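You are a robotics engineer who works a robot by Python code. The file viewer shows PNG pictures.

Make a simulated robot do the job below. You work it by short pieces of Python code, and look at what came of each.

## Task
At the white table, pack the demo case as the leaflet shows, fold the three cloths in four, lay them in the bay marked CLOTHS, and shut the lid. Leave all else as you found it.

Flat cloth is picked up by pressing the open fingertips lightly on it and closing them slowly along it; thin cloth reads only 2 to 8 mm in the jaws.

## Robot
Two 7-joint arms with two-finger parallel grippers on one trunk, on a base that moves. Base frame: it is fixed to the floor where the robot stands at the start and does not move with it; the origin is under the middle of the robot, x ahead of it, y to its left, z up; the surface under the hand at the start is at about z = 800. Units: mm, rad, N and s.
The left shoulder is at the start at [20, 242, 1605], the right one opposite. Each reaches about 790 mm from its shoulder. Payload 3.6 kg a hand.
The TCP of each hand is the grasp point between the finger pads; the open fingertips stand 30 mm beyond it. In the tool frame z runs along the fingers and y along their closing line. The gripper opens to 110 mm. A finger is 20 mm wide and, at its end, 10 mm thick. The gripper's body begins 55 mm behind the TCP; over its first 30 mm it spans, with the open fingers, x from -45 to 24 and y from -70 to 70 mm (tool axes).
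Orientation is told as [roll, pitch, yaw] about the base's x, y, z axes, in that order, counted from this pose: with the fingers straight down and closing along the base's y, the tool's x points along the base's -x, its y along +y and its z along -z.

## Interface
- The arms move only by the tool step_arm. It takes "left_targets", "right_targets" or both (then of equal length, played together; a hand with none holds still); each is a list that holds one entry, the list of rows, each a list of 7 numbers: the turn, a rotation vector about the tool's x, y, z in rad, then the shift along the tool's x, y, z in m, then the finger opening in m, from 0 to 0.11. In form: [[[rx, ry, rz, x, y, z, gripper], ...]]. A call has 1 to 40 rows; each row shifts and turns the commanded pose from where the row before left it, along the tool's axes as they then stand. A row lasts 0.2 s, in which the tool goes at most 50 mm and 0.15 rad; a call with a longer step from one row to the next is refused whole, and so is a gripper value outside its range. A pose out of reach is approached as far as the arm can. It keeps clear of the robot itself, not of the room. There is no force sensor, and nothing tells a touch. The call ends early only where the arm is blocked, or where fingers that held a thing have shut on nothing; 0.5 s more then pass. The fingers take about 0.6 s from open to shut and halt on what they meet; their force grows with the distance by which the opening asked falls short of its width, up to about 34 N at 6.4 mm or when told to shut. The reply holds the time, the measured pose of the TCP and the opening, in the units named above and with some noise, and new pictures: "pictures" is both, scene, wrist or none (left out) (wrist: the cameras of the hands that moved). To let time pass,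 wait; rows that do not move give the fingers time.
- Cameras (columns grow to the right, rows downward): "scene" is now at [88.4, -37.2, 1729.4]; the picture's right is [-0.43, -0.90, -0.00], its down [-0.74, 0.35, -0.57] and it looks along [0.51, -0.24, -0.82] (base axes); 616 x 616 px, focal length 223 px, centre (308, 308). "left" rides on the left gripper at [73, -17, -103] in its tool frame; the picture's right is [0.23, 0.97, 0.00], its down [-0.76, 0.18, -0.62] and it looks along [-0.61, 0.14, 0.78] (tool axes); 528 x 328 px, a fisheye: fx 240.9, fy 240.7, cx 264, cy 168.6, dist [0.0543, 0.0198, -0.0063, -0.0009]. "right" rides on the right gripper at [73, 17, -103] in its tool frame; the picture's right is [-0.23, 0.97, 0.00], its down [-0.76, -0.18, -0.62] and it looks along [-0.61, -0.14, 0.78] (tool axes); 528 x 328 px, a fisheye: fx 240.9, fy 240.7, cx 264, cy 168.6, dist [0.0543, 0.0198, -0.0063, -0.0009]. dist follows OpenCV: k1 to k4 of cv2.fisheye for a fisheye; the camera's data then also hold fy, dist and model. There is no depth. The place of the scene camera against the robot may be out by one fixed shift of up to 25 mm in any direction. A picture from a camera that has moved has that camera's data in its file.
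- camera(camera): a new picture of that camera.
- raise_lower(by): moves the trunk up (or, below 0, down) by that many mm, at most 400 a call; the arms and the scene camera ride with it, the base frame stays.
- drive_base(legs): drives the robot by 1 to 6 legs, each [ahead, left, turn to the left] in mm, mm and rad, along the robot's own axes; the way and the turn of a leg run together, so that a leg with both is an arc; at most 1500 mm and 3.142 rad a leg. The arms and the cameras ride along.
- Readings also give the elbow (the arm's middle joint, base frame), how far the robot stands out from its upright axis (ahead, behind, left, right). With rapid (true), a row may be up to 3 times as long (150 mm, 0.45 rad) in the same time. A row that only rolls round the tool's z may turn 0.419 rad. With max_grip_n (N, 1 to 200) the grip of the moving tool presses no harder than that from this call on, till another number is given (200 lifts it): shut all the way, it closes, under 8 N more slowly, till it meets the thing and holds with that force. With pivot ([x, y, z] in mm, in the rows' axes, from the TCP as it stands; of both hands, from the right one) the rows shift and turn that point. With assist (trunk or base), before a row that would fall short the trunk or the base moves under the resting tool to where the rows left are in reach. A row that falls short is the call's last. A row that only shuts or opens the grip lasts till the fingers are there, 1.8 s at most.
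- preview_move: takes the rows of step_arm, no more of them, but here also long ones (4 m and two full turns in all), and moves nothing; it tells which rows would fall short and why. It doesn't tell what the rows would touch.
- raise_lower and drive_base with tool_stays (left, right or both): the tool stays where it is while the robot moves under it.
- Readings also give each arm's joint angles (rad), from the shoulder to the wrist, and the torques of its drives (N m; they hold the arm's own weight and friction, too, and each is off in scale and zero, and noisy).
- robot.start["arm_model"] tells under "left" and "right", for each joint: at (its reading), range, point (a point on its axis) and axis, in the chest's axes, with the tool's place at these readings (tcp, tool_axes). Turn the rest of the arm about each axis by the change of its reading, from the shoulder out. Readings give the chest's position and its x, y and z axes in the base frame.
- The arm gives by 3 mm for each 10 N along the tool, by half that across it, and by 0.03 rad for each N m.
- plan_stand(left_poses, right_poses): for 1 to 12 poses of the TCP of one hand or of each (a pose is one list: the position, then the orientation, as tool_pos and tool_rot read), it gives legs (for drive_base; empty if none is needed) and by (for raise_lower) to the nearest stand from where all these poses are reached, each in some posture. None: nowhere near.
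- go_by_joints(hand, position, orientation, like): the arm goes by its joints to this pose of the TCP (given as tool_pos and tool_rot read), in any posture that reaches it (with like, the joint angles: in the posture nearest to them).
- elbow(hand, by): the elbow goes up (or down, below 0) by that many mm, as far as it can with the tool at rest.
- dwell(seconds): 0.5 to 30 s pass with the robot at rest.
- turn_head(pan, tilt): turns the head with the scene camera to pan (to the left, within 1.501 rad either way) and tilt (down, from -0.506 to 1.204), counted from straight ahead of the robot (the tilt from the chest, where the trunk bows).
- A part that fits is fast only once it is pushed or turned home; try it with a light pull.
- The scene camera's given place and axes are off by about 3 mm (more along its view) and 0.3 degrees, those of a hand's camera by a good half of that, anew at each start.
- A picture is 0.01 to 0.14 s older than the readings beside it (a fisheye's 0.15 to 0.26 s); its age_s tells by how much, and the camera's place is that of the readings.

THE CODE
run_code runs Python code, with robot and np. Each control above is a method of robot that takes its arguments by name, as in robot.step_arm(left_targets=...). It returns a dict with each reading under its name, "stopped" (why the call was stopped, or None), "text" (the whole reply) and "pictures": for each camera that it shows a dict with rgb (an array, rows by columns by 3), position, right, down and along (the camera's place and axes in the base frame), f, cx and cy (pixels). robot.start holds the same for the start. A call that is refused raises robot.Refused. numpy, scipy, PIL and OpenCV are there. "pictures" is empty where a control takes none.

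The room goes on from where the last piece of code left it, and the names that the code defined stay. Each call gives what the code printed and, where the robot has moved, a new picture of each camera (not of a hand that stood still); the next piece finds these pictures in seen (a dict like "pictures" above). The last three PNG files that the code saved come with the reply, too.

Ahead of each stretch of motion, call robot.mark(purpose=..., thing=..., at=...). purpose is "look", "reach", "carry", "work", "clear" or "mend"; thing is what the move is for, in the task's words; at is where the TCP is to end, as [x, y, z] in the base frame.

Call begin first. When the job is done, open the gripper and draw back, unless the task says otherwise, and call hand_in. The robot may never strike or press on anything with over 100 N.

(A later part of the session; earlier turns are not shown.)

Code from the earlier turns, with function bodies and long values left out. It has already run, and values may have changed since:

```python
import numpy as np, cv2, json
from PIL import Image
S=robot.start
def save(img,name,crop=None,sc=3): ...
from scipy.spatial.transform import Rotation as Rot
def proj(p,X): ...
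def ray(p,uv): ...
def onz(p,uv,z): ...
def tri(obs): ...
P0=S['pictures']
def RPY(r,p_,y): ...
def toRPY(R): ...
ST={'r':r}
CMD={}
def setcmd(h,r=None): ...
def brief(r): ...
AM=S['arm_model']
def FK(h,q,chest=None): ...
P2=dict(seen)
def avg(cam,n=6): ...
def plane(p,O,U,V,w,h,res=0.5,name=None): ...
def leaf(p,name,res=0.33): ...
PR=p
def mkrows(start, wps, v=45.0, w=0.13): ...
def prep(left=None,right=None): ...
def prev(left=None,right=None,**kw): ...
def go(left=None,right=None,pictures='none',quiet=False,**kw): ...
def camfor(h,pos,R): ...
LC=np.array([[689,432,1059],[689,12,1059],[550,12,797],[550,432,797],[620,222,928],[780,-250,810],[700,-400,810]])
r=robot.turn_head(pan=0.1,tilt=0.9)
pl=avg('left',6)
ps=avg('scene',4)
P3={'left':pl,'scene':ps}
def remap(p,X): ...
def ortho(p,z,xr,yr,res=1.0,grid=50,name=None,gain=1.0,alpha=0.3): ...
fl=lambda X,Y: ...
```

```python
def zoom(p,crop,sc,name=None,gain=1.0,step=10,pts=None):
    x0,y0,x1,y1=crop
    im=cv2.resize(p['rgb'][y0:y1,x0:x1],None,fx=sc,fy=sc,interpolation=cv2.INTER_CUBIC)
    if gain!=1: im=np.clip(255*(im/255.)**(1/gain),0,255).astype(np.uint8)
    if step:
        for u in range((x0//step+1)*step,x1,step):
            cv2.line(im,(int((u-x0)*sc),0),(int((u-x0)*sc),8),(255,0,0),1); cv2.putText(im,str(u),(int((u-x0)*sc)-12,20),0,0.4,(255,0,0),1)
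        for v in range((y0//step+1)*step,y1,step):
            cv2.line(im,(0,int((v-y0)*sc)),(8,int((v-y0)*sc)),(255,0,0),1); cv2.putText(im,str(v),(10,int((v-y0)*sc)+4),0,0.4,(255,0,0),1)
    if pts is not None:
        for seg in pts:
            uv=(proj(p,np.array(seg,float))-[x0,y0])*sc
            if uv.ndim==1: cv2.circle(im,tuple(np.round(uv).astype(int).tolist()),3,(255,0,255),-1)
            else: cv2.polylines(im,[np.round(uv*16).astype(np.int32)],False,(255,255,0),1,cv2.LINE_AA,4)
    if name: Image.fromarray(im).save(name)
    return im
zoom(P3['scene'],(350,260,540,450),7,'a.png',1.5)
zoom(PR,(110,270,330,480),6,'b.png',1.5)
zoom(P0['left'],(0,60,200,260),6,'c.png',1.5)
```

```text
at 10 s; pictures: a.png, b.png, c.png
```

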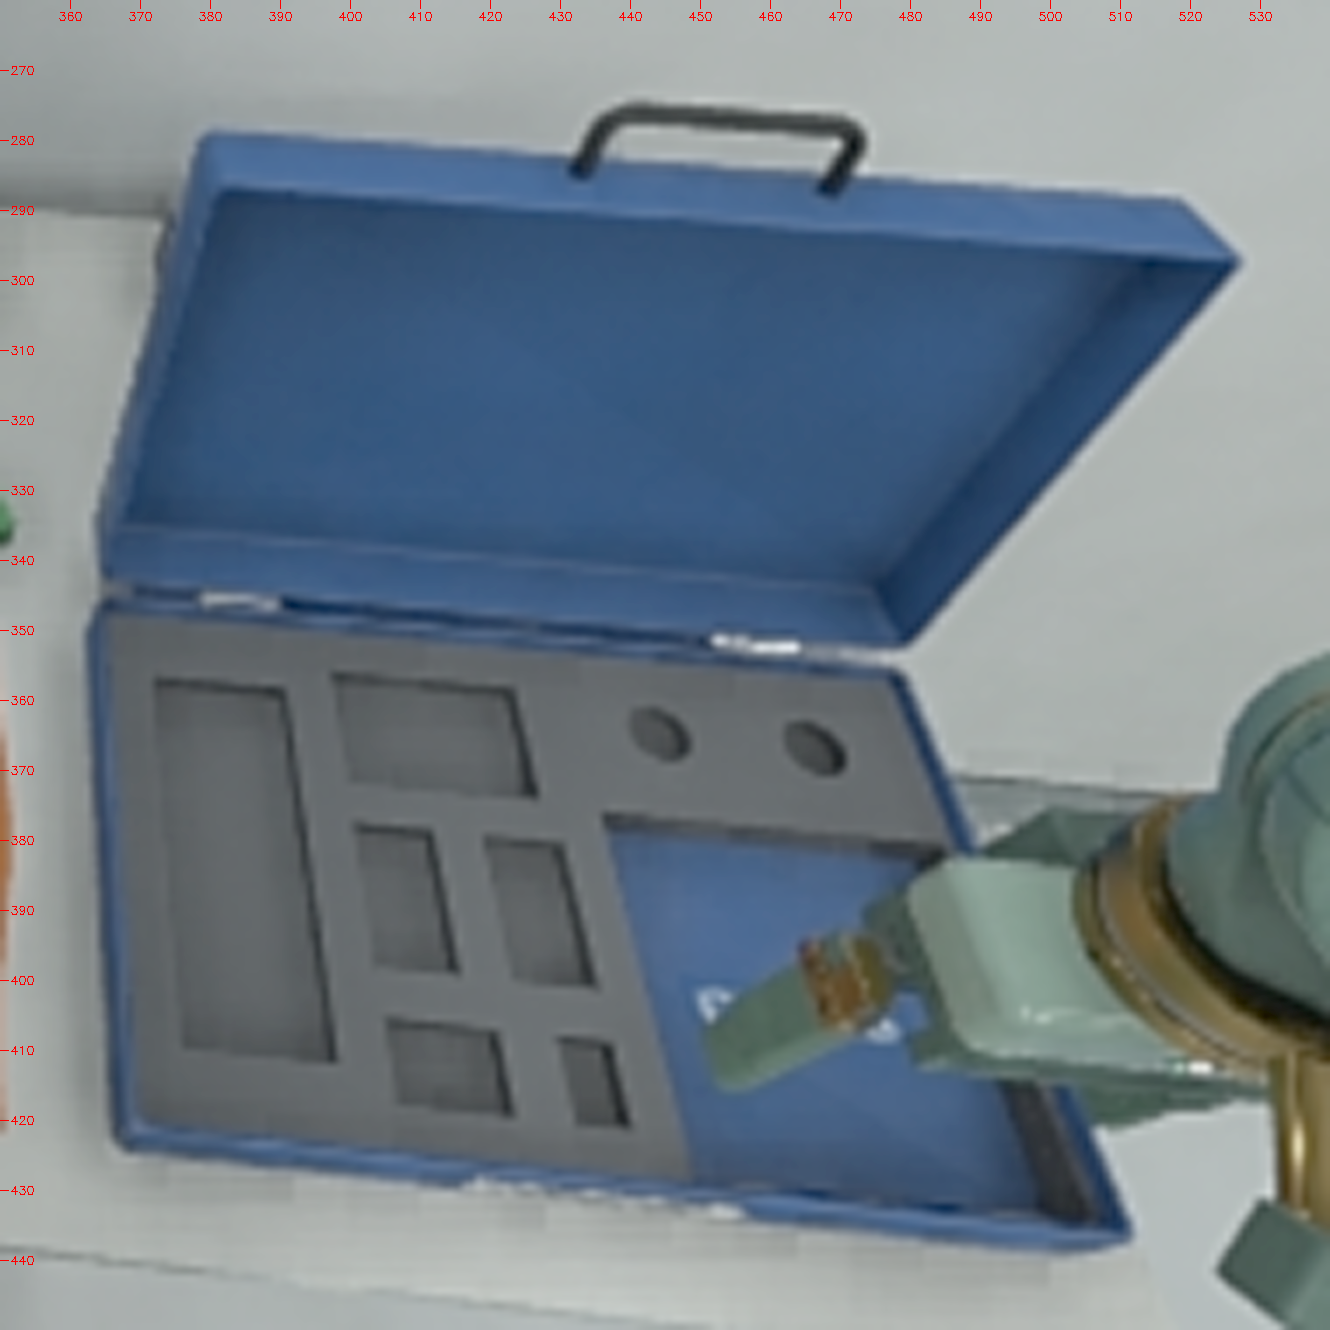

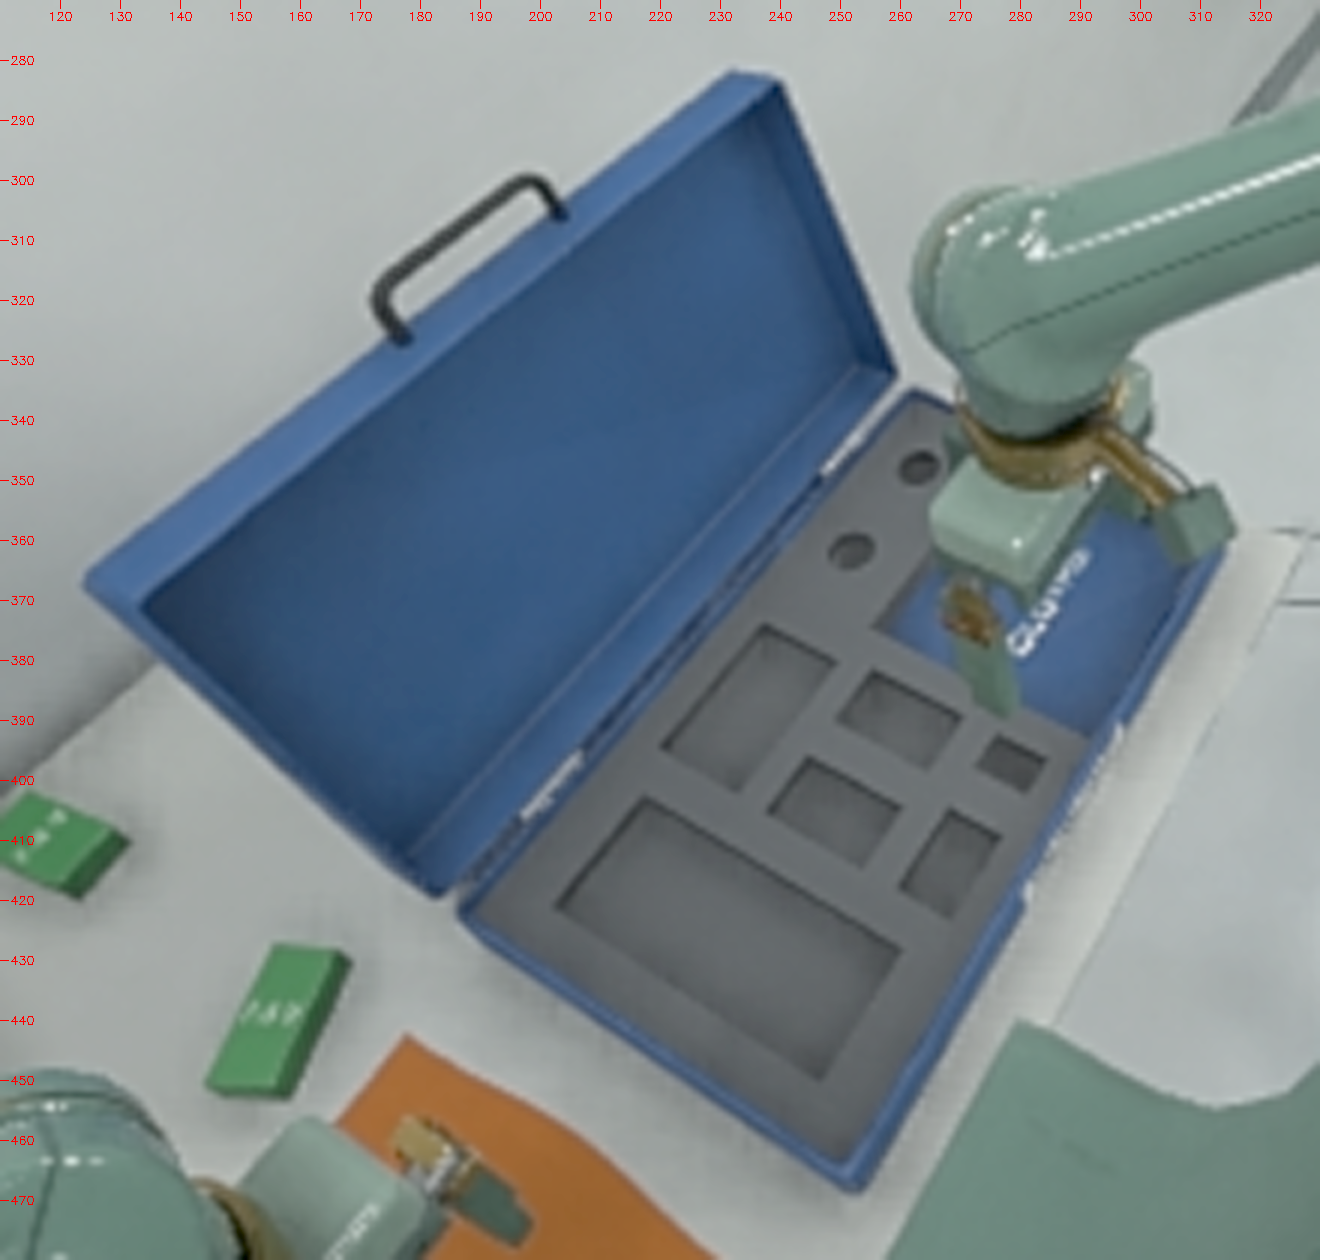

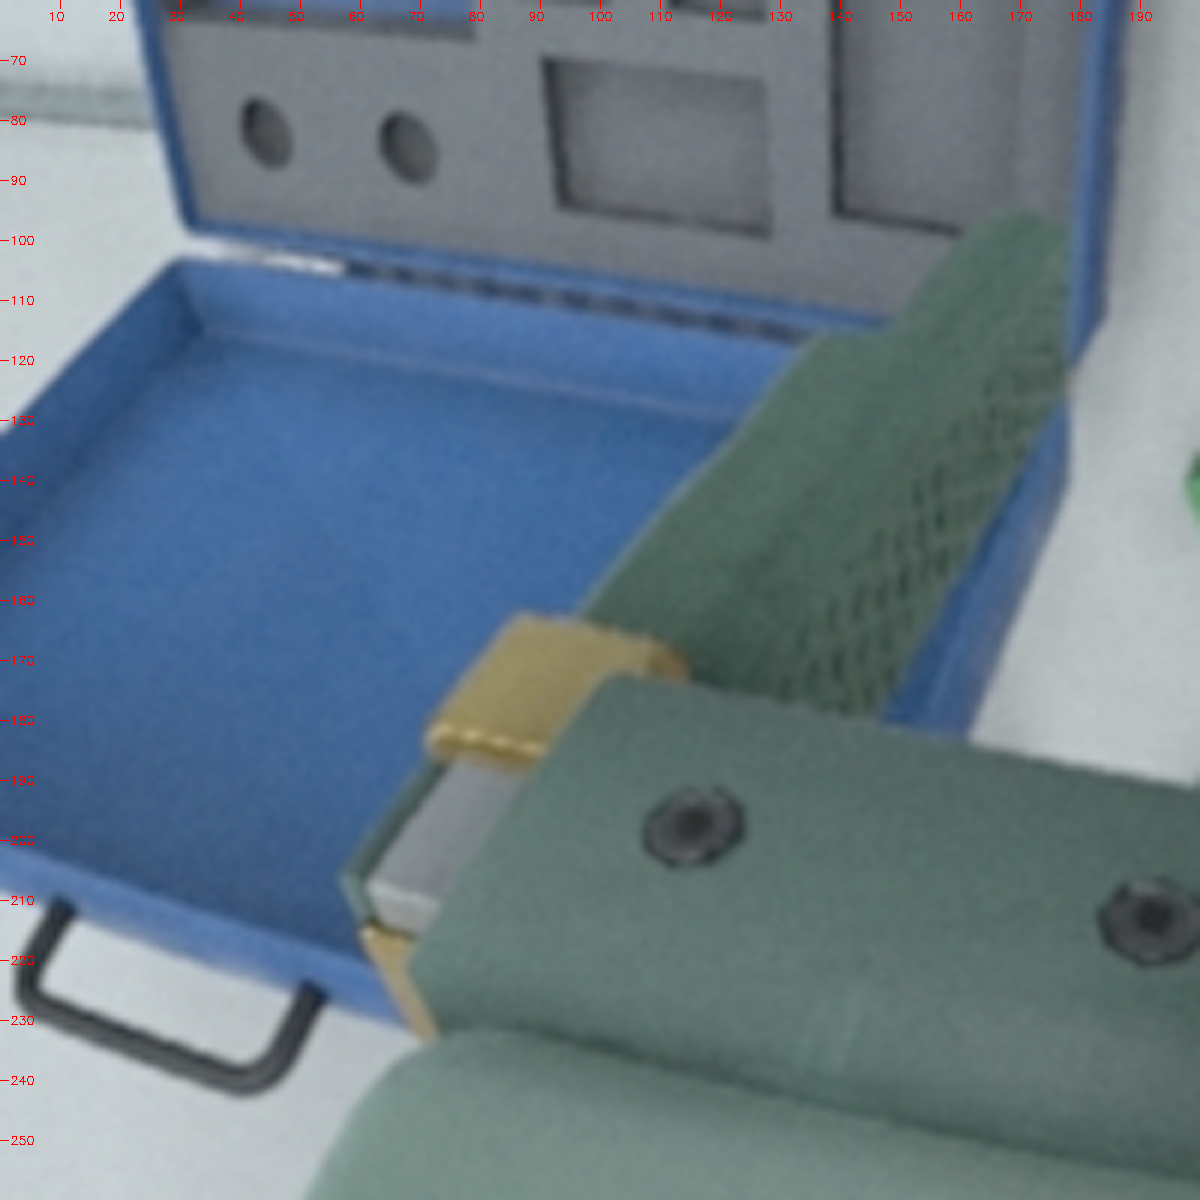

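```python
from scipy.optimize import least_squares
OBS=[]
def addobs(p,cam,off,sc,d):
    for k,(X,Y) in d.items(): OBS.append((p,cam,k,np.array([off[0]+X/sc,off[1]+Y/sc])))
def addortho(p,cam,z,xr,yr,res,d):
    for k,(X,Y) in d.items(): OBS.append((p,cam,k,proj(p,[xr[1]-Y*res,yr[1]-X*res,z])))
addobs(P3['scene'],'scene',(350,260),7,dict(hL=(580,175),hR=(829,192),loL=(205,132),loR=(1183,200),lrR=(1241,261),lbR=(908,645),
  giL1=(200,597),giL2=(280,603),giR1=(712,642),giR2=(800,647),FR=(1133,1236),BR=(902,672),
  tTL=(153,678),tTR=(286,689),tBR=(337,1062),cTL=(331,673),cTR=(515,689),cBR=(540,799),g1TL=(354,825),g1TR=(433,831),g1BR=(461,974),g2TL=(484,836),g2TR=(564,841),g2BR=(598,988),
  wTL=(385,1018),wTR=(494,1027),wBR=(516,1117),oTL=(557,1036),oTR=(611,1040),oBR=(632,1129),r1=(660,734),r2=(815,748),bTL=(603,814)))
addobs(PR,'scene',(110,270),6,dict(hL=(403,342),hR=(560,214),loL=(83,582),loR=(733,71),lrR=(781,80),cTL=(660,748),cTR=(764,623),cBR=(838,662),tTL=(553,906),tTR=(645,797),tBR=(903,951),tBL=(822,1081),r1=(852,551),r2=(919,467),g1TL=(766,810),g1TR=(809,756),g1BR=(902,808),wTL=(898,888),wTR=(950,808),wBR=(1002,838),oTR=(1003,735),oBR=(1048,760),BR=(912,388),lbR=(899,376),giL1=(523,820),giL2=(582,753)))
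addobs(P0['left'],'left',(0,60),6,dict(hR=(66,906),hL=(316,990),r2=(267,132),r1=(409,148),cBR=(542,57),cTR=(558,209),cTL=(772,240),tTR=(833,215),bTL=(478,41),lbR=(178,262),BR=(188,232)))
addobs(P0['scene'],'scene',(70,240),4,dict(hL=(979,153),hR=(1071,122),loL=(826,204),loR=(1188,72),lrR=(1211,94),r1=(1112,341),r2=(1166,318),tTL=(914,423),tTR=(970,398),tBR=(1046,545),cTL=(986,378),cTR=(1058,352),cBR=(1080,392),FR=(1316,452),oc1=(695,768),oc2=(934,642)))
addortho(P2['right'],'right',824,(250,570),(-600,-130),0.33,dict(tBL=(175,770),tBR=(388,772),tTR=(389,219),cTL=(465,183),cTR=(748,187),cBR=(747,371),g1TL=(459,428),g1TR=(577,430),g1BR=(577,639),g2TL=(647,430),g2TR=(765,431),g2BR=(764,640),wTL=(458,705),wTR=(612,705),wBR=(612,817),oTL=(689,707),oTR=(763,707),oBR=(762,818),r1=(951,244),r2=(1181,247),bTL=(829,379)))
addortho(P0['right'],'right',824,(250,570),(-600,-130),0.33,dict(tBL=(172,771),tBR=(381,772),tTR=(384,222),cTL=(457,187),cTR=(739,189),cBR=(739,373),g1TL=(453,431),g1TR=(570,432),g1BR=(569,639),g2TL=(639,432),g2TR=(756,433),g2BR=(755,640),wTL=(450,705),wTR=(605,706),wBR=(604,817),oTL=(680,707),oTR=(753,707),oBR=(752,817),r1=(943,247),r2=(1171,248),bTL=(821,380),giL1=(253,65),giL2=(373,66),giR1=(1055,76),giR2=(1183,77),BR=(1345,100)))
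addobs(P0['left'],'left',(0,0),3,dict(oc1=(1062,86),oc3=(620,348),oc4=(943,408),g1BR=(331,86),g2TR=(262,178),tBR=(419,21)))
addobs(P0['right'],'right',(0,0),3,dict(oc1=(1451,42),oc2=(1183,53),oc3=(1181,359),oc4=(1413,320)))
addobs(P2['left'],'left',(0,0),1,dict(oc1=(400,46),oc3=(184.5,166),oc4=(331,190)))
addobs(P3['scene'],'scene',(100,220),3,dict(oc1=(518,582),oc2=(751,603),oc3=(747,389),oc4=(555,377)))
def corr(p,cam,cal,dv=np.zeros(3)):
    q=dict(p); c=cal[cam]; M=np.array([p['right'],p['down'],p['along']]).T
    M2=M@Rot.from_rotvec(c[:3]).as_matrix()
    q['right'],q['down'],q['along']=M2.T
    q['position']=p['position']+(c[3:] if cam=='scene' else M@c[3:])+dv
    return q
names=sorted({o[2] for o in OBS if sum(1 for b in OBS if b[2]==o[2])>1}); O=[o for o in OBS if o[2] in names]
views=list({id(o[0]):o for o in O}.keys())
X0=np.array([tri([(o[0],o[3]) for o in O if o[2]==n])[0] for n in names])
def unpack(x):
    cal={c:x[6*i:6*i+6]*[1e-3,1e-3,1e-3,1,1,1] for i,c in enumerate(('scene','left','right'))}
    dv=x[18:18+3*len(views)].reshape(-1,3); return cal,dv,x[18+3*len(views):].reshape(-1,3)
def res(x):
    cal,dv,X=unpack(x); out=[]; cache={}
    for p,cam,k,uv in O:
        if id(p) not in cache: cache[id(p)]=corr(p,cam,cal,dv[views.index(id(p))])
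        out+=list((proj(cache[id(p)],X[names.index(k)])-uv)/0.4)
    out+=list(x[:6]/[4,4,4,12,12,12])+list(x[6:12]/[3,3,3,1.5,1.5,1.5])+list(x[12:18]/[3,3,3,1.5,1.5,1.5])+list(dv.ravel()/1.5)
    return np.array(out)
s=least_squares(res,np.r_[np.zeros(18+3*len(views)),X0.ravel()],loss='soft_l1')
CAL,dv,X=unpack(s.x); print({k:v.round(4) for k,v in CAL.items()}); print(dv.round(1)); print(np.sqrt(np.mean(s.fun**2)))
PT=dict(zip(names,X))
for n in names: print(n,PT[n].round(1))
```

```text
{'scene': array([ 4.0000e-04, -0.0000e+00,  1.5000e-03,  1.2452e+00, -6.5888e+00,
        9.0905e+00]), 'left': array([ 0.0008, -0.0093, -0.0017, -0.1669,  0.0866,  0.0759]), 'right': array([ 3.000e-04, -1.000e-04, -3.100e-03,  1.806e-01, -2.400e-01,
       -5.120e-02])}
[[ 0.3 -0.1  1.1]
 [-0.3  0.  -0.3]
 [-0.6 -0.6  0.3]
 [ 0.   0.  -0.5]
 [ 0.1  1.5 -0.4]
 [-0.2 -1.   0.3]
 [ 0.8  0.4 -0.3]]
0.5150181034080136
BR [ 532.  -571.9  831.1]
FR [ 272.7 -559.7  845.4]
bTL [ 442.3 -401.7  826.5]
cBR [ 446.8 -374.9  824.1]
cTL [ 505.  -282.8  827.3]
cTR [ 505.  -374.9  826.1]
g1BR [ 357.9 -319.3  825.5]
g1TL [ 424.5 -281.5  828.5]
g1TR [ 425.5 -319.3  826. ]
g2BR [ 358.1 -380.6  824.2]
g2TL [ 424.6 -342.3  827.7]
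g2TR [ 425.9 -380.6  825. ]
giL1 [ 540.9 -217.   831.9]
giL2 [ 536.6 -257.7  838.3]
giR1 [ 536.1 -476.4  836.3]
giR2 [ 533.1 -516.4  841.2]
hL [ 604.3 -316.8 1095.3]
hR [ 604.9 -418.1 1094.8]
lbR [ 541.6 -572.2  840.6]
loL [ 612.8 -163.2 1094.3]
loR [ 620.6 -569.9 1087.2]
lrR [ 577.8 -565.9 1096.2]
oBR [ 299.5 -379.9  824.9]
oTL [ 335.  -356.1  826.6]
oTR [ 335.5 -380.2  825.1]
oc1 [275.  131.5 803.8]
oc2 [ 279.  -113.4  800.5]
oc3 [ 526.8 -112.2  801.1]
oc4 [520.7 132.9 804.8]
r1 [ 487.1 -441.7  826.1]
r2 [ 487.2 -517.3  825.3]
tBL [ 313.1 -190.2  829.3]
tBR [ 313.9 -257.6  825.8]
tTL [ 492.  -190.   829.1]
tTR [ 493.  -258.2  827. ]
wBR [ 299.5 -330.8  825. ]
wTL [ 335.  -281.   827.7]
wTR [ 336.5 -330.7  823.8]
at 10 s; pictures: none, as the robot has not moved
```

```python
C=lambda p,cam: corr(p,cam,CAL)
print('basket corner',tri([(C(P0['right'],'right'),(288/3,115/3)),(C(P3['scene'],'scene'),(100+1432/3,220+893/3)),(C(P2['right'],'right'),(69,48))]))
for x in (600,650,700,750,800,850,900):
    print(x,robot.plan_stand(left_poses=[[x,-258,842,0,0,0]])['text'].replace('\n',' '),'|',robot.plan_stand(left_poses=[[x,-258,842,0,-0.44,0]])['text'].replace('\n',' '))
# handle bar
H=np.array([537.,0,837.]); th=np.radians(100)
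def lidax(th): return np.array([-np.cos(th),0,np.sin(th)]),np.array([np.sin(th),0,np.cos(th)])
a,n=lidax(th)
for p,cam,uv in ((P3['scene'],'scene',(350+735/7,260+118/7)),(PR,'scene',(110+455/6,270+232/6)),(P0['left'],'left',(135/6,60+1047/6))):
    q=C(p,cam); d=ray(q,uv); t=(21-(q['position']-H)@n)/(d@n); Xh=q['position']+t*d; print(Xh.round(1),((Xh-H)@a).round(1))
```

```text
basket corner (array([  113.3, -1049.1,   372.6]), [np.float64(0.1), np.float64(2.7), np.float64(2.7)])
600 legs: [[75.0, -75.0, 0.0], [0.0, 0.0, -0.524]] by: -300.0 | legs: [[150.0, -150.0, 0.0], [0.0, 0.0, -0.262]] by: -200.0
650 legs: [[150.0, -150.0, 0.0], [0.0, 0.0, -0.524]] by: -200.0 | legs: [[75.0, -150.0, 0.0], [0.0, 0.0, -0.262]] by: -300.0
700 legs: [[75.0, 0.0, 0.0], [0.0, 0.0, -1.047]] by: -300.0 | legs: [[150.0, -150.0, 0.0], [0.0, 0.0, -0.524]] by: -200.0
750 legs: [[75.0, -75.0, 0.0], [0.0, 0.0, -1.047]] by: -300.0 | legs: [[75.0, -150.0, 0.0], [0.0, 0.0, -0.524]] by: -300.0
800 legs: [[150.0, -150.0, 0.0], [0.0, 0.0, -1.047]] by: -200.0 | legs: [[75.0, -75.0, 0.0], [0.0, 0.0, -1.047]] by: -300.0
850 legs: [[150.0, -150.0, 0.0], [0.0, 0.0, -1.571]] by: -200.0 | legs: [[150.0, -150.0, 0.0], [0.0, 0.0, -1.047]] by: -200.0
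900 legs: [[525.0, -900.0, 0.0]] by: -400.0 | legs: [[150.0, -150.0, 0.0], [0.0, 0.0, -1.571]] by: -200.0
[ 609.2 -365.5 1125.3] 296.4
[ 609.3 -365.4 1126.1] 297.3
[ 609.4 -364.2 1126.9] 298.0
at 10 s; pictures: scene
```

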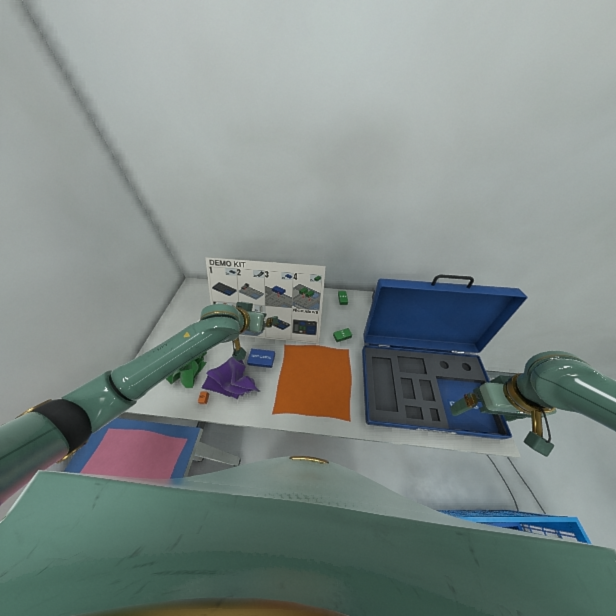

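```python
def chest_at(x,y,hd,z):
    Rz=Rot.from_euler('z',hd).as_matrix(); return (np.array([x,y,z])+Rz@np.array([8.,3,0]),Rz@Rot.from_euler('y',-0.017).as_matrix())
def IK(h,pos,R,chest=None,q0=None,elb=None,we=0.02):
    rg=np.array(AM[h]['range']); q0=np.array(ST['r'][h+'_joint angles'] if q0 is None else q0); q0=np.clip(q0,rg[:,0]+1e-3,rg[:,1]-1e-3)
    def f(q):
        p,Rq,pts=FK(h,q,chest); e=[*(p-pos),*(200*Rot.from_matrix(Rq@R.T).as_rotvec())]
        e+=list((pts[3]-elb)*we) if elb is not None else list((q-q0)*1.0)
        return e
    s=least_squares(f,q0,bounds=(rg[:,0],rg[:,1])); return s.x,np.linalg.norm(s.fun[:6]),FK(h,s.x,chest)[2]
def sdbox(Pn,c,ax,hs):
    d=np.abs((Pn-c)@np.array(ax).T)-hs
    return np.linalg.norm(np.maximum(d,0),axis=-1)+np.minimum(d.max(-1),0)
LID={'th':np.radians(100)}
def obst():
    a,n=lidax(LID['th']); ey=np.array([0,1.,0]); Hc=np.array([537,-365,837.])
    o={'lid':(Hc+a*133+n*22,[a,ey,n],np.array([133,208,22.])),'handle':(Hc+a*284+n*21,[a,ey,n],np.array([18,56,5.])),
       'wall':(np.array([935,0,1000.]),np.eye(3),np.array([100,3000,1000.])),'lwall':(np.array([0,800,1000.]),np.eye(3),np.array([3000,100,1000.])),
       'case':(np.array([406,-365,819.]),np.eye(3),np.array([132,208,19.])),
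       'table':(np.array([533,45,780.]),np.eye(3),np.array([301,645,20.])),
       'leaf':(np.array([620,222,930.])+np.array([0.883,0,-0.469])*20,[[0.469,0,0.883],ey,[0.883,0,-0.469]],np.array([150,212,20.]))}
    return o
def bodypts(h,pos,R,pts=None,g=0.11):
    out={}
    T=lambda L:np.array(pos)+np.array(L,float)@R.T
    if pts is not None:
        out['upper']=(np.linspace(pts[1],pts[3],10),55); out['fore']=(np.linspace(pts[3],pts[5],12),42)
    out['wrist']=(T([[0,0,z] for z in (-190,-170,-150,-130)]),48)
    out['body']=(T([[x,y,z] for x in (-45,-10,24) for y in (-70,-35,0,35,70) for z in (-55,-85,-115)]),0)
    out['cam']=(T([[73+4,-17 if h=='left' else 17,-103-8]]),26)
    out['fing']=(T([[x,s*(g*500+t),z] for x in (-10,10) for s in (-1,1) for t,z in ((0,30),(10,30),(16,0),(18,-50))]),0)
    return out
def clear(h,pos,R,pts=None,g=0.11,lim=45):
    res=[]
    for k,(Pn,rad) in bodypts(h,pos,R,pts,g).items():
        for o,(c,ax,hs) in obst().items():
            d=sdbox(Pn,c,ax,hs).min()-rad
            if d<lim: res.append((round(d),k,o))
    return sorted(res)
for base in ((150,-150,-1.1,1425),(150,-150,-1.3,1425),(150,-150,-1.1,1250),(150,-150,-1.3,1250),(120,-130,-1.3,1250),(120,-130,-1.3,1320)):
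    ch=chest_at(*base); print(base)
    for pos in ([700,-70,1150],[735,-80,900],[735,-258,900],[725,-258,842]):
        for name,el in (('up',[600,-200,2000]),('mid',[450,200,1500])):
            q,e,pts=IK('left',np.array(pos),RPY(0,0,0),ch,q0=[0.3,1.5,-0.8,1.5,0.5,-1,1],elb=np.array(el),we=0.003)
            print('  ',pos,name,round(e,1),q.round(2),pts[3].round(),clear('left',pos,RPY(0,0,0),pts,0.09)[:3])
```

```text
(150, -150, -1.1, 1425)
   [700, -70, 1150] up 0.0 [-0.43  2.42 -0.91  2.18  2.86 -0.19  0.38] [ 627.  -55. 1620.] []
   [700, -70, 1150] mid 0.0 [ 1.28  2.05 -1.72  2.18  1.84 -1.39  1.64] [ 587.  171. 1454.] []
   [735, -80, 900] up 0.0 [ 1.23  1.27 -2.57  1.45  1.73 -0.3   1.35] [ 685.  -15. 1368.] [(20, 'body', 'leaf'), (43, 'wrist', 'leaf')]
   [735, -80, 900] mid 0.0 [-0.45  1.14 -0.26  1.45  1.42 -0.99  1.36] [ 616.   93. 1290.] [(20, 'body', 'leaf'), (43, 'wrist', 'leaf')]
   [735, -258, 900] up 0.0 [ 1.3   0.86 -2.57  1.22  2.1  -0.48  1.41] [ 674. -143. 1349.] [(19, 'cam', 'lid')]
   [735, -258, 900] mid 0.0 [ 0.42  0.98 -0.98  1.22  1.47 -1.17  1.61] [ 643.  -39. 1255.] [(19, 'cam', 'lid')]
   [725, -258, 842] up 0.0 [ 1.1   0.7  -2.57  0.97  2.43 -0.41  1.14] [ 647. -167. 1295.] [(12, 'fing', 'table'), (19, 'cam', 'lid'), (36, 'fore', 'lid')]
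   [725, -258, 842] mid 0.0 [ 0.41  0.81 -0.99  0.97  1.41 -1.05  1.47] [ 618.  -66. 1221.] [(12, 'fing', 'table'), (15, 'fore', 'lid'), (19, 'cam', 'lid')]
(150, -150, -1.3, 1425)
   [700, -70, 1150] up 0.0 [-0.11  2.35 -1.39  2.22  2.86 -0.15  0.21] [ 634.  -68. 1622.] []
   [700, -70, 1150] mid 0.0 [ 1.39  2.41 -1.85  2.22  1.83 -1.4   1.51] [ 557.  155. 1453.] []
   [735, -80, 900] up 0.0 [ 1.05  1.44 -2.57  1.5   1.75 -0.08  1.27] [ 700.  -65. 1377.] [(20, 'body', 'leaf'), (43, 'wrist', 'leaf')]
   [735, -80, 900] mid 0.0 [-0.94  0.92  0.26  1.5   1.39 -0.98  1.27] [ 603.   80. 1292.] [(20, 'body', 'leaf'), (43, 'wrist', 'leaf')]
   [735, -258, 900] up 0.0 [ 1.27  1.14 -2.57  1.38  1.88 -0.37  1.55] [ 695. -165. 1361.] [(19, 'cam', 'lid')]
   [735, -258, 900] mid 0.0 [-0.21  1.01 -0.29  1.38  1.38 -1.21  1.61] [ 643.  -36. 1251.] [(19, 'cam', 'lid')]
   [725, -258, 842] up 0.0 [ 1.05  0.95 -2.57  1.15  2.33 -0.23  1.17] [ 671. -200. 1310.] [(12, 'fing', 'table'), (19, 'cam', 'lid'), (43, 'fore', 'lid')]
   [725, -258, 842] mid 0.0 [-0.08  0.89 -0.42  1.15  1.3  -1.08  1.49] [ 622.  -61. 1218.] [(12, 'fing', 'table'), (16, 'fore', 'lid'), (19, 'cam', 'lid')]
(150, -150, -1.1, 1250)
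   [700, -70, 1150] up 0.0 [ 0.39  2.57 -0.91  2.17  2.61 -1.14  1.12] [ 513.   95. 1487.] []
   [700, -70, 1150] mid 0.0 [ 0.53  2.47 -0.9   2.17  2.53 -1.29  1.28] [ 522.  126. 1457.] []
   [735, -80, 900] up 0.0 [-0.73  2.24 -0.69  1.93  2.86 -0.15  0.38] [ 670.  -66. 1372.] [(20, 'body', 'leaf'), (43, 'wrist', 'leaf')]
   [735, -80, 900] mid 0.0 [ 0.43  1.85 -1.28  1.93  1.76 -0.85  1.47] [ 648.   92. 1306.] [(20, 'body', 'leaf'), (43, 'wrist', 'leaf')]
   [735, -258, 900] up 0.0 [ 1.91  1.25 -2.57  1.73  1.87 -1.06  1.8 ] [ 692.  -33. 1267.] [(19, 'cam', 'lid')]
   [735, -258, 900] mid 0.0 [ 1.91  1.25 -2.57  1.73  1.87 -1.06  1.8 ] [ 692.  -33. 1267.] [(19, 'cam', 'lid')]
   [725, -258, 842] up 0.0 [ 1.71  1.14 -2.57  1.64  1.8  -0.83  1.78] [ 694.  -69. 1249.] [(12, 'fing', 'table'), (19, 'cam', 'lid')]
   [725, -258, 842] mid 0.0 [ 1.59  1.2  -2.37  1.64  1.76 -0.93  1.81] [ 694.  -53. 1234.] [(12, 'fing', 'table'), (19, 'cam', 'lid')]
(150, -150, -1.3, 1250)
   [700, -70, 1150] up 0.0 [ 1.15  2.57 -1.21  2.21  2.47 -1.79  1.55] [ 520.  156. 1356.] []
   [700, -70, 1150] mid 0.0 [ 1.15  2.57 -1.21  2.21  2.47 -1.79  1.55] [ 520.  156. 1356.] []
   [735, -80, 900] up 0.0 [-0.29  2.09 -1.23  1.98  2.86 -0.11  0.23] [ 680.  -78. 1374.] [(20, 'body', 'leaf'), (43, 'wrist', 'leaf')]
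   [735, -80, 900] mid 0.0 [ 1.1   2.11 -1.97  1.98  1.7  -0.89  1.39] [ 630.   89. 1300.] [(20, 'body', 'leaf'), (43, 'wrist', 'leaf')]
   [735, -258, 900] up 0.0 [-0.86  2.33 -0.5   1.86  2.86 -0.22  0.76] [ 666. -212. 1367.] [(19, 'cam', 'lid')]
   [735, -258, 900] mid 0.0 [ 0.24  1.71 -0.94  1.86  1.78 -1.03  1.81] [ 697.  -39. 1275.] [(19, 'cam', 'lid')]
   [725, -258, 842] up 0.0 [ 1.79  1.57 -2.57  1.78  1.63 -0.97  1.85] [ 700.  -49. 1231.] [(12, 'fing', 'table'), (19, 'cam', 'lid')]
   [725, -258, 842] mid 0.0 [-0.71  1.54 -0.04  1.78  1.63 -1.01  1.85] [ 698.  -43. 1223.] [(12, 'fing', 'table'), (19, 'cam', 'lid')]
(120, -130, -1.3, 1250)
   [700, -70, 1150] up 0.0 [ 0.78  2.57 -1.17  2.1   2.5  -1.42  1.27] [ 504.  122. 1432.] []
   [700, -70, 1150] mid 0.0 [ 0.78  2.57 -1.17  2.1   2.5  -1.42  1.27] [ 504.  122. 1432.] []
   [735, -80, 900] up 0.0 [-0.35  2.08 -1.12  1.87  2.86 -0.22  0.33] [ 653.  -67. 1367.] [(20, 'body', 'leaf'), (43, 'wrist', 'leaf')]
   [735, -80, 900] mid 0.0 [ 0.99  2.02 -1.85  1.87  1.82 -0.86  1.33] [ 621.   80. 1302.] [(20, 'body', 'leaf'), (43, 'wrist', 'leaf')]
   [735, -258, 900] up 0.0 [-0.9   2.29 -0.43  1.71  2.86 -0.36  0.82] [ 642. -189. 1355.] [(19, 'cam', 'lid')]
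   [735, -258, 900] mid 0.0 [-0.37  1.73 -0.34  1.71  1.91 -1.    1.68] [ 673.  -46. 1277.] [(19, 'cam', 'lid')]
   [725, -258, 842] up 0.0 [ 1.76  1.46 -2.57  1.63  1.78 -0.91  1.71] [ 675.  -60. 1237.] [(12, 'fing', 'table'), (19, 'cam', 'lid'), (40, 'fore', 'lid')]
   [725, -258, 842] mid 0.0 [ 1.49  1.49 -2.25  1.63  1.76 -0.96  1.72] [ 674.  -52. 1229.] [(12, 'fing', 'table'), (19, 'cam', 'lid'), (39, 'fore', 'lid')]
(120, -130, -1.3, 1320)
   [700, -70, 1150] up 0.0 [ 0.27  2.57 -1.31  2.15  2.59 -0.74  0.79] [ 534.   20. 1559.] []
   [700, -70, 1150] mid 0.0 [ 0.89  2.44 -1.37  2.15  2.24 -1.31  1.35] [ 532.  133. 1461.] []
   [735, -80, 900] up 0.0 [-0.68  1.9  -0.84  1.71  2.86 -0.14  0.29] [ 672.  -73. 1372.] [(20, 'body', 'leaf'), (43, 'wrist', 'leaf')]
   [735, -80, 900] mid 0.0 [ 1.57  1.97 -2.39  1.71  1.66 -0.91  1.35] [ 621.   86. 1298.] [(20, 'body', 'leaf'), (43, 'wrist', 'leaf')]
   [735, -258, 900] up 0.0 [ 1.7   1.41 -2.57  1.56  1.84 -0.84  1.63] [ 676.  -74. 1306.] [(19, 'cam', 'lid')]
   [735, -258, 900] mid 0.0 [ 0.17  1.45 -0.84  1.56  1.72 -1.09  1.69] [ 668.  -38. 1266.] [(19, 'cam', 'lid')]
   [725, -258, 842] up 0.0 [ 1.45  1.23 -2.57  1.43  1.91 -0.56  1.54] [ 673. -125. 1284.] [(12, 'fing', 'table'), (19, 'cam', 'lid'), (43, 'fore', 'lid')]
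   [725, -258, 842] mid 0.0 [ 0.16  1.3  -0.86  1.43  1.61 -1.03  1.66] [ 657.  -49. 1220.] [(12, 'fing', 'table'), (19, 'cam', 'lid'), (31, 'fore', 'lid')]
at 10 s; pictures: none, as the robot has not moved
```

```python
W=[dict(p=[430,280,1120],R=RPY(0,-0.5,0.35)),dict(p=[250,475,1190],R=RPY(0,-0.15,1.25))]
prev(left=W)
q,e,pts=IK('left',np.array([250,475,1190]),RPY(0,-0.15,1.25)); print(q.round(2),e,pts[3])
```

```text
12 rows: every row is in reach
[-0.67  1.13  0.73  2.29  1.98 -2.26  2.43] 0.029076622176887463 [ -29.9653193   532.7151696  1321.86238547]
at 10 s; pictures: scene
```

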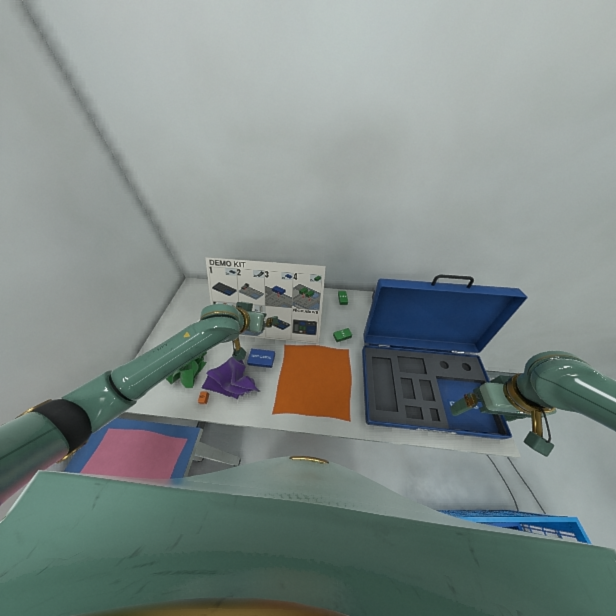

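```python
robot.mark(purpose="reach",thing="card terminal behind the lid",at=[725,-258,842])
r=go(left=W)
P4={'scene':C(avg('scene',5),'scene'),'left':C(avg('left',3),'left')}
print(r['stands out'])
ortho(P4['scene'],800,(200,850),(-620,720),0.9,name='a.png',gain=1.3)
```

```text
left [ 250.2  475.1 1189.3] [ 0.    -0.15   1.248] err [ 0.2  0.1 -0.7] [ 0.     0.    -0.002] op 109.9 q [-0.55  1.06  0.68  2.29  2.03 -2.41  2.49] el [ -27.  523. 1297.]
[340.0, 270.0, 590.0, 610.0]
at 13 s; pictures: scene, left, a.png
```

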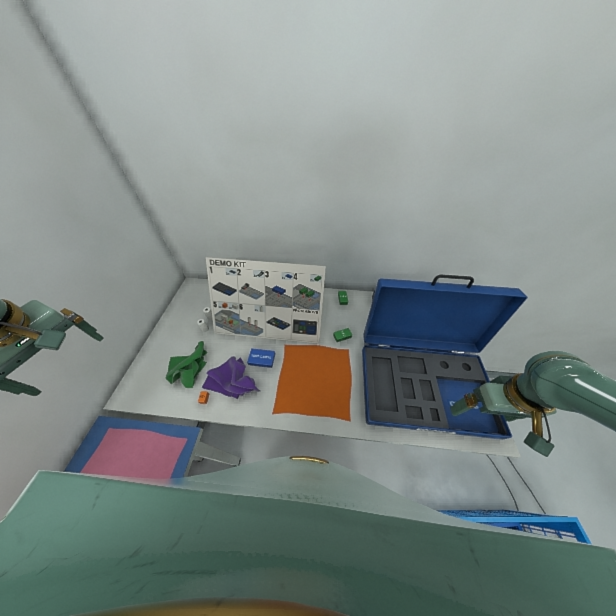

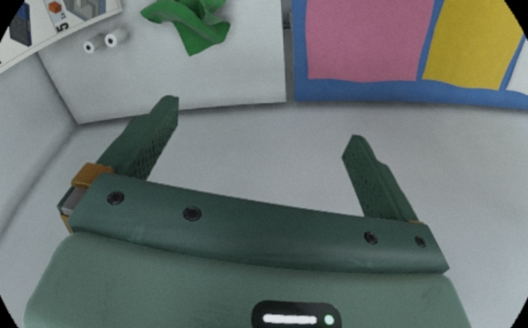

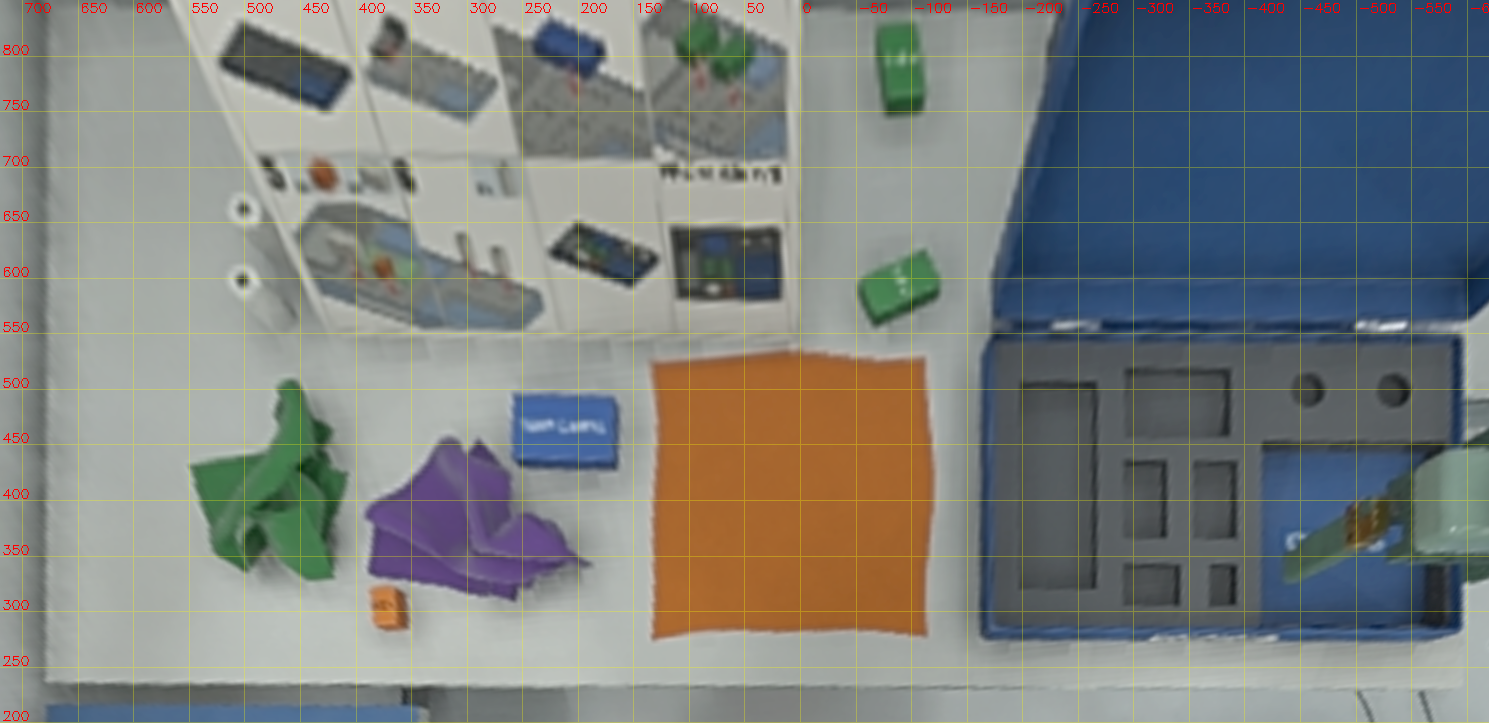

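```python
def leg_to(x,y,hd):
    x0,y0,h0=ST['r']['robot x, y, heading']; th=hd-h0
    d=Rot.from_euler('z',-h0).as_matrix()[:2,:2]@np.array([x-x0,y-y0])
    V=np.eye(2) if abs(th)<1e-4 else np.array([[np.sin(th),-(1-np.cos(th))],[1-np.cos(th),np.sin(th)]])/th
    return [*map(float,np.linalg.solve(V,d)),float(th)]
def drive(x,y,hd,**kw):
    lg=leg_to(x,y,hd); r=robot.drive_base(legs=[lg],**kw); ST['r']=r
    for h in ('left','right'):
        g=CMD[h][2]; setcmd(h,r); CMD[h][2]=g
    print('leg',np.round(lg,2),'base',r['robot x, y, heading'],r['stands out'],'chest',r['chest position']); brief(r)
    if r['stopped'] or 'short' in r['text'] or 'bump' in r['text'] or 'reach' in r['text']: print(r['text'])
    return r
def lift(by,**kw):
    r=robot.raise_lower(by=by,**kw); ST['r']=r
    for h in ('left','right'):
        g=CMD[h][2]; setcmd(h,r); CMD[h][2]=g
    print(r['stands out'],'chest',r['chest position'],r['chest axes'][0]); brief(r)
    if r['stopped'] or 'short' in r['text'] or 'reach' in r['text']: print(r['text'])
    return r
r=drive(130,-130,-1.25)
```

```text
leg [192.83 -27.45  -1.26] base [128.9, -121.8, -1.23] [340.0, 310.0, 600.0, 610.0] chest [131.0, -127.5, 1425.3]
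left [ 660.3 -197.1 1189.2] [ 0.002 -0.152  0.019] op 109.9 q [-0.55  1.06  0.68  2.29  2.03 -2.41  2.49] el [ 612.   79. 1298.]
right [-143.9 -519.6 1024.5] [ 0.007  0.002 -1.234] op 109.9 q [ 0.07  1.28 -0.61  2.04  1.47 -1.48  1.09] el [-357. -355. 1321.]
stopped: None t 16.8
at 17 s; pictures: scene, right, left
```

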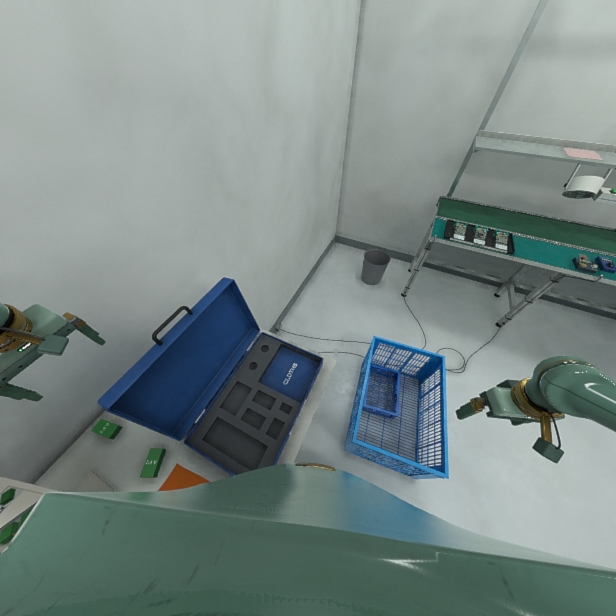

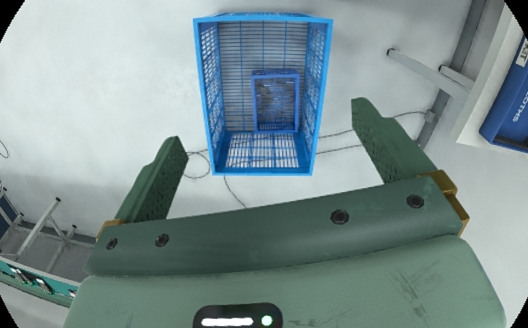

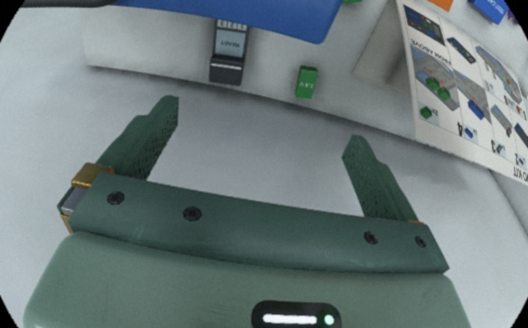

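```python
pl5=C(avg('left',6),'left'); P5={'left':pl5,'scene':C(avg('scene',3),'scene')}
print(pl5['position'])
ortho(pl5,800,(560,860),(-620,300),0.6,name='a.png',gain=1.3)
ortho(pl5,825,(620,860),(-340,0),0.25,grid=20,name='b.png',gain=1.6)
zoom(pl5,(60,0,528,170),3,'c.png',1.3,step=20)
```

```text
[ 572.75151232 -215.43358848 1280.11720878]
at 17 s; pictures: a.png, b.png, c.png
```

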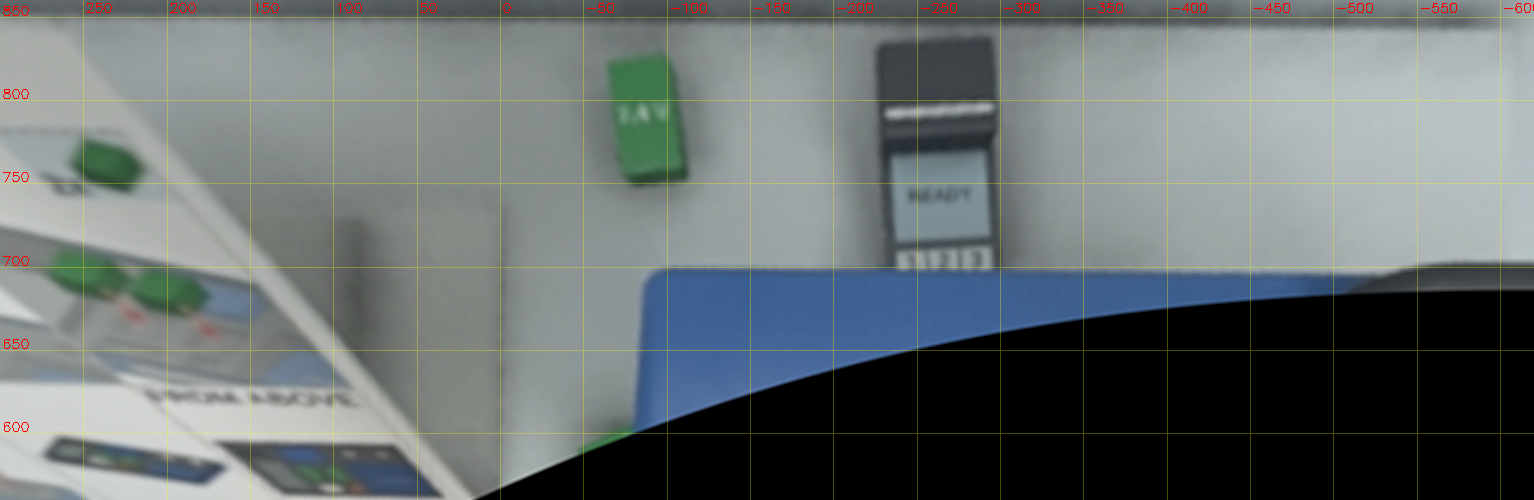

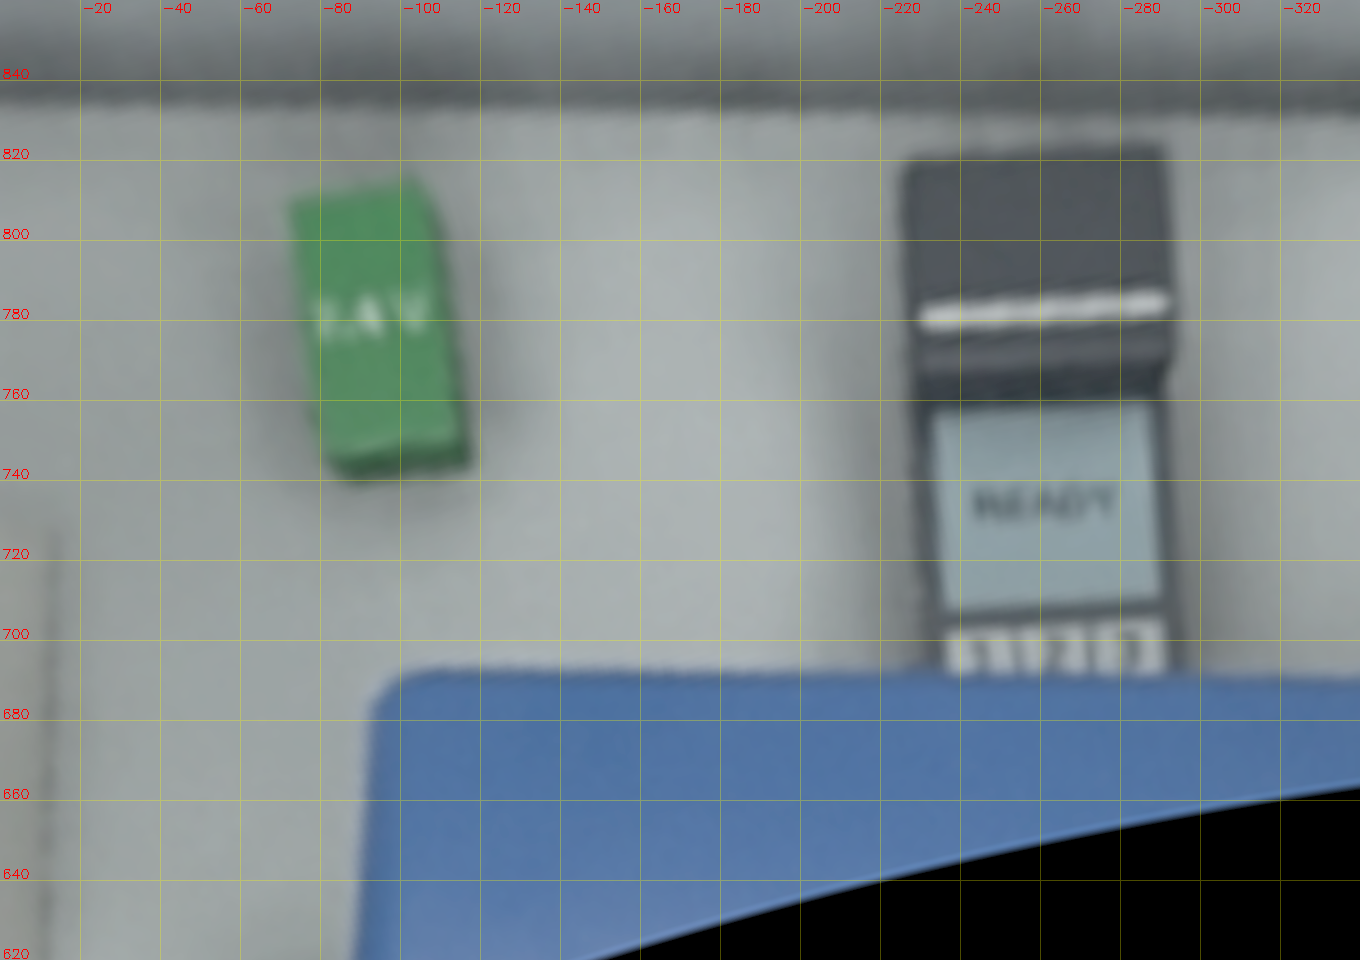

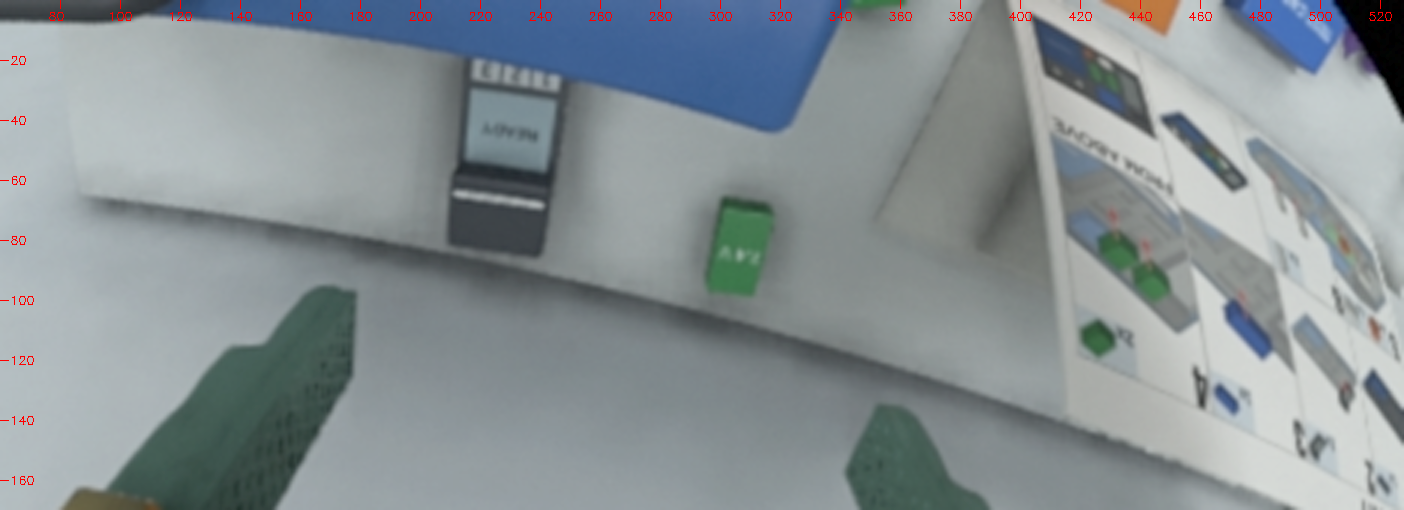

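```python
def chk(h,lim=45):
    r=ST['r']; p,R,pts=FK(h,r[h+'_joint angles']); print('clear',clear(h,np.array(r[h+'_tool_pos']),RPY(*r[h+'_tool_rot']),pts,r[h+'_opening']/1000,lim)[:5])
Rt=RPY(0,0,0.06)
W=[dict(p=[756,-259,1140],R=Rt,g=0.095,v=35),dict(p=[756,-259,1040],g=0.09,v=35)]
prev(left=W)
r=go(left=W); chk('left')
pl6=C(avg('left',5),'left')
ortho(pl6,800,(560,860),(-620,100),0.5,name='a.png',gain=1.3)
ortho(pl6,825,(620,860),(-400,-100),0.25,grid=20,name='b.png',gain=1.6)
```

```text
7 rows: every row is in reach
left [ 755.9 -259.2 1040. ] [ 0.005 -0.002  0.056] err [-0.1 -0.2  0. ] [ 0.005 -0.002 -0.004] op 89.0 q [ 0.04  0.82  0.19  1.51  1.5  -2.09  1.82] el [ 594.  -20. 1216.]
clear [(30, 'body', 'wall'), (31, 'wrist', 'wall'), (37, 'fore', 'wall')]
at 19 s; pictures: scene, left, a.png, b.png
```

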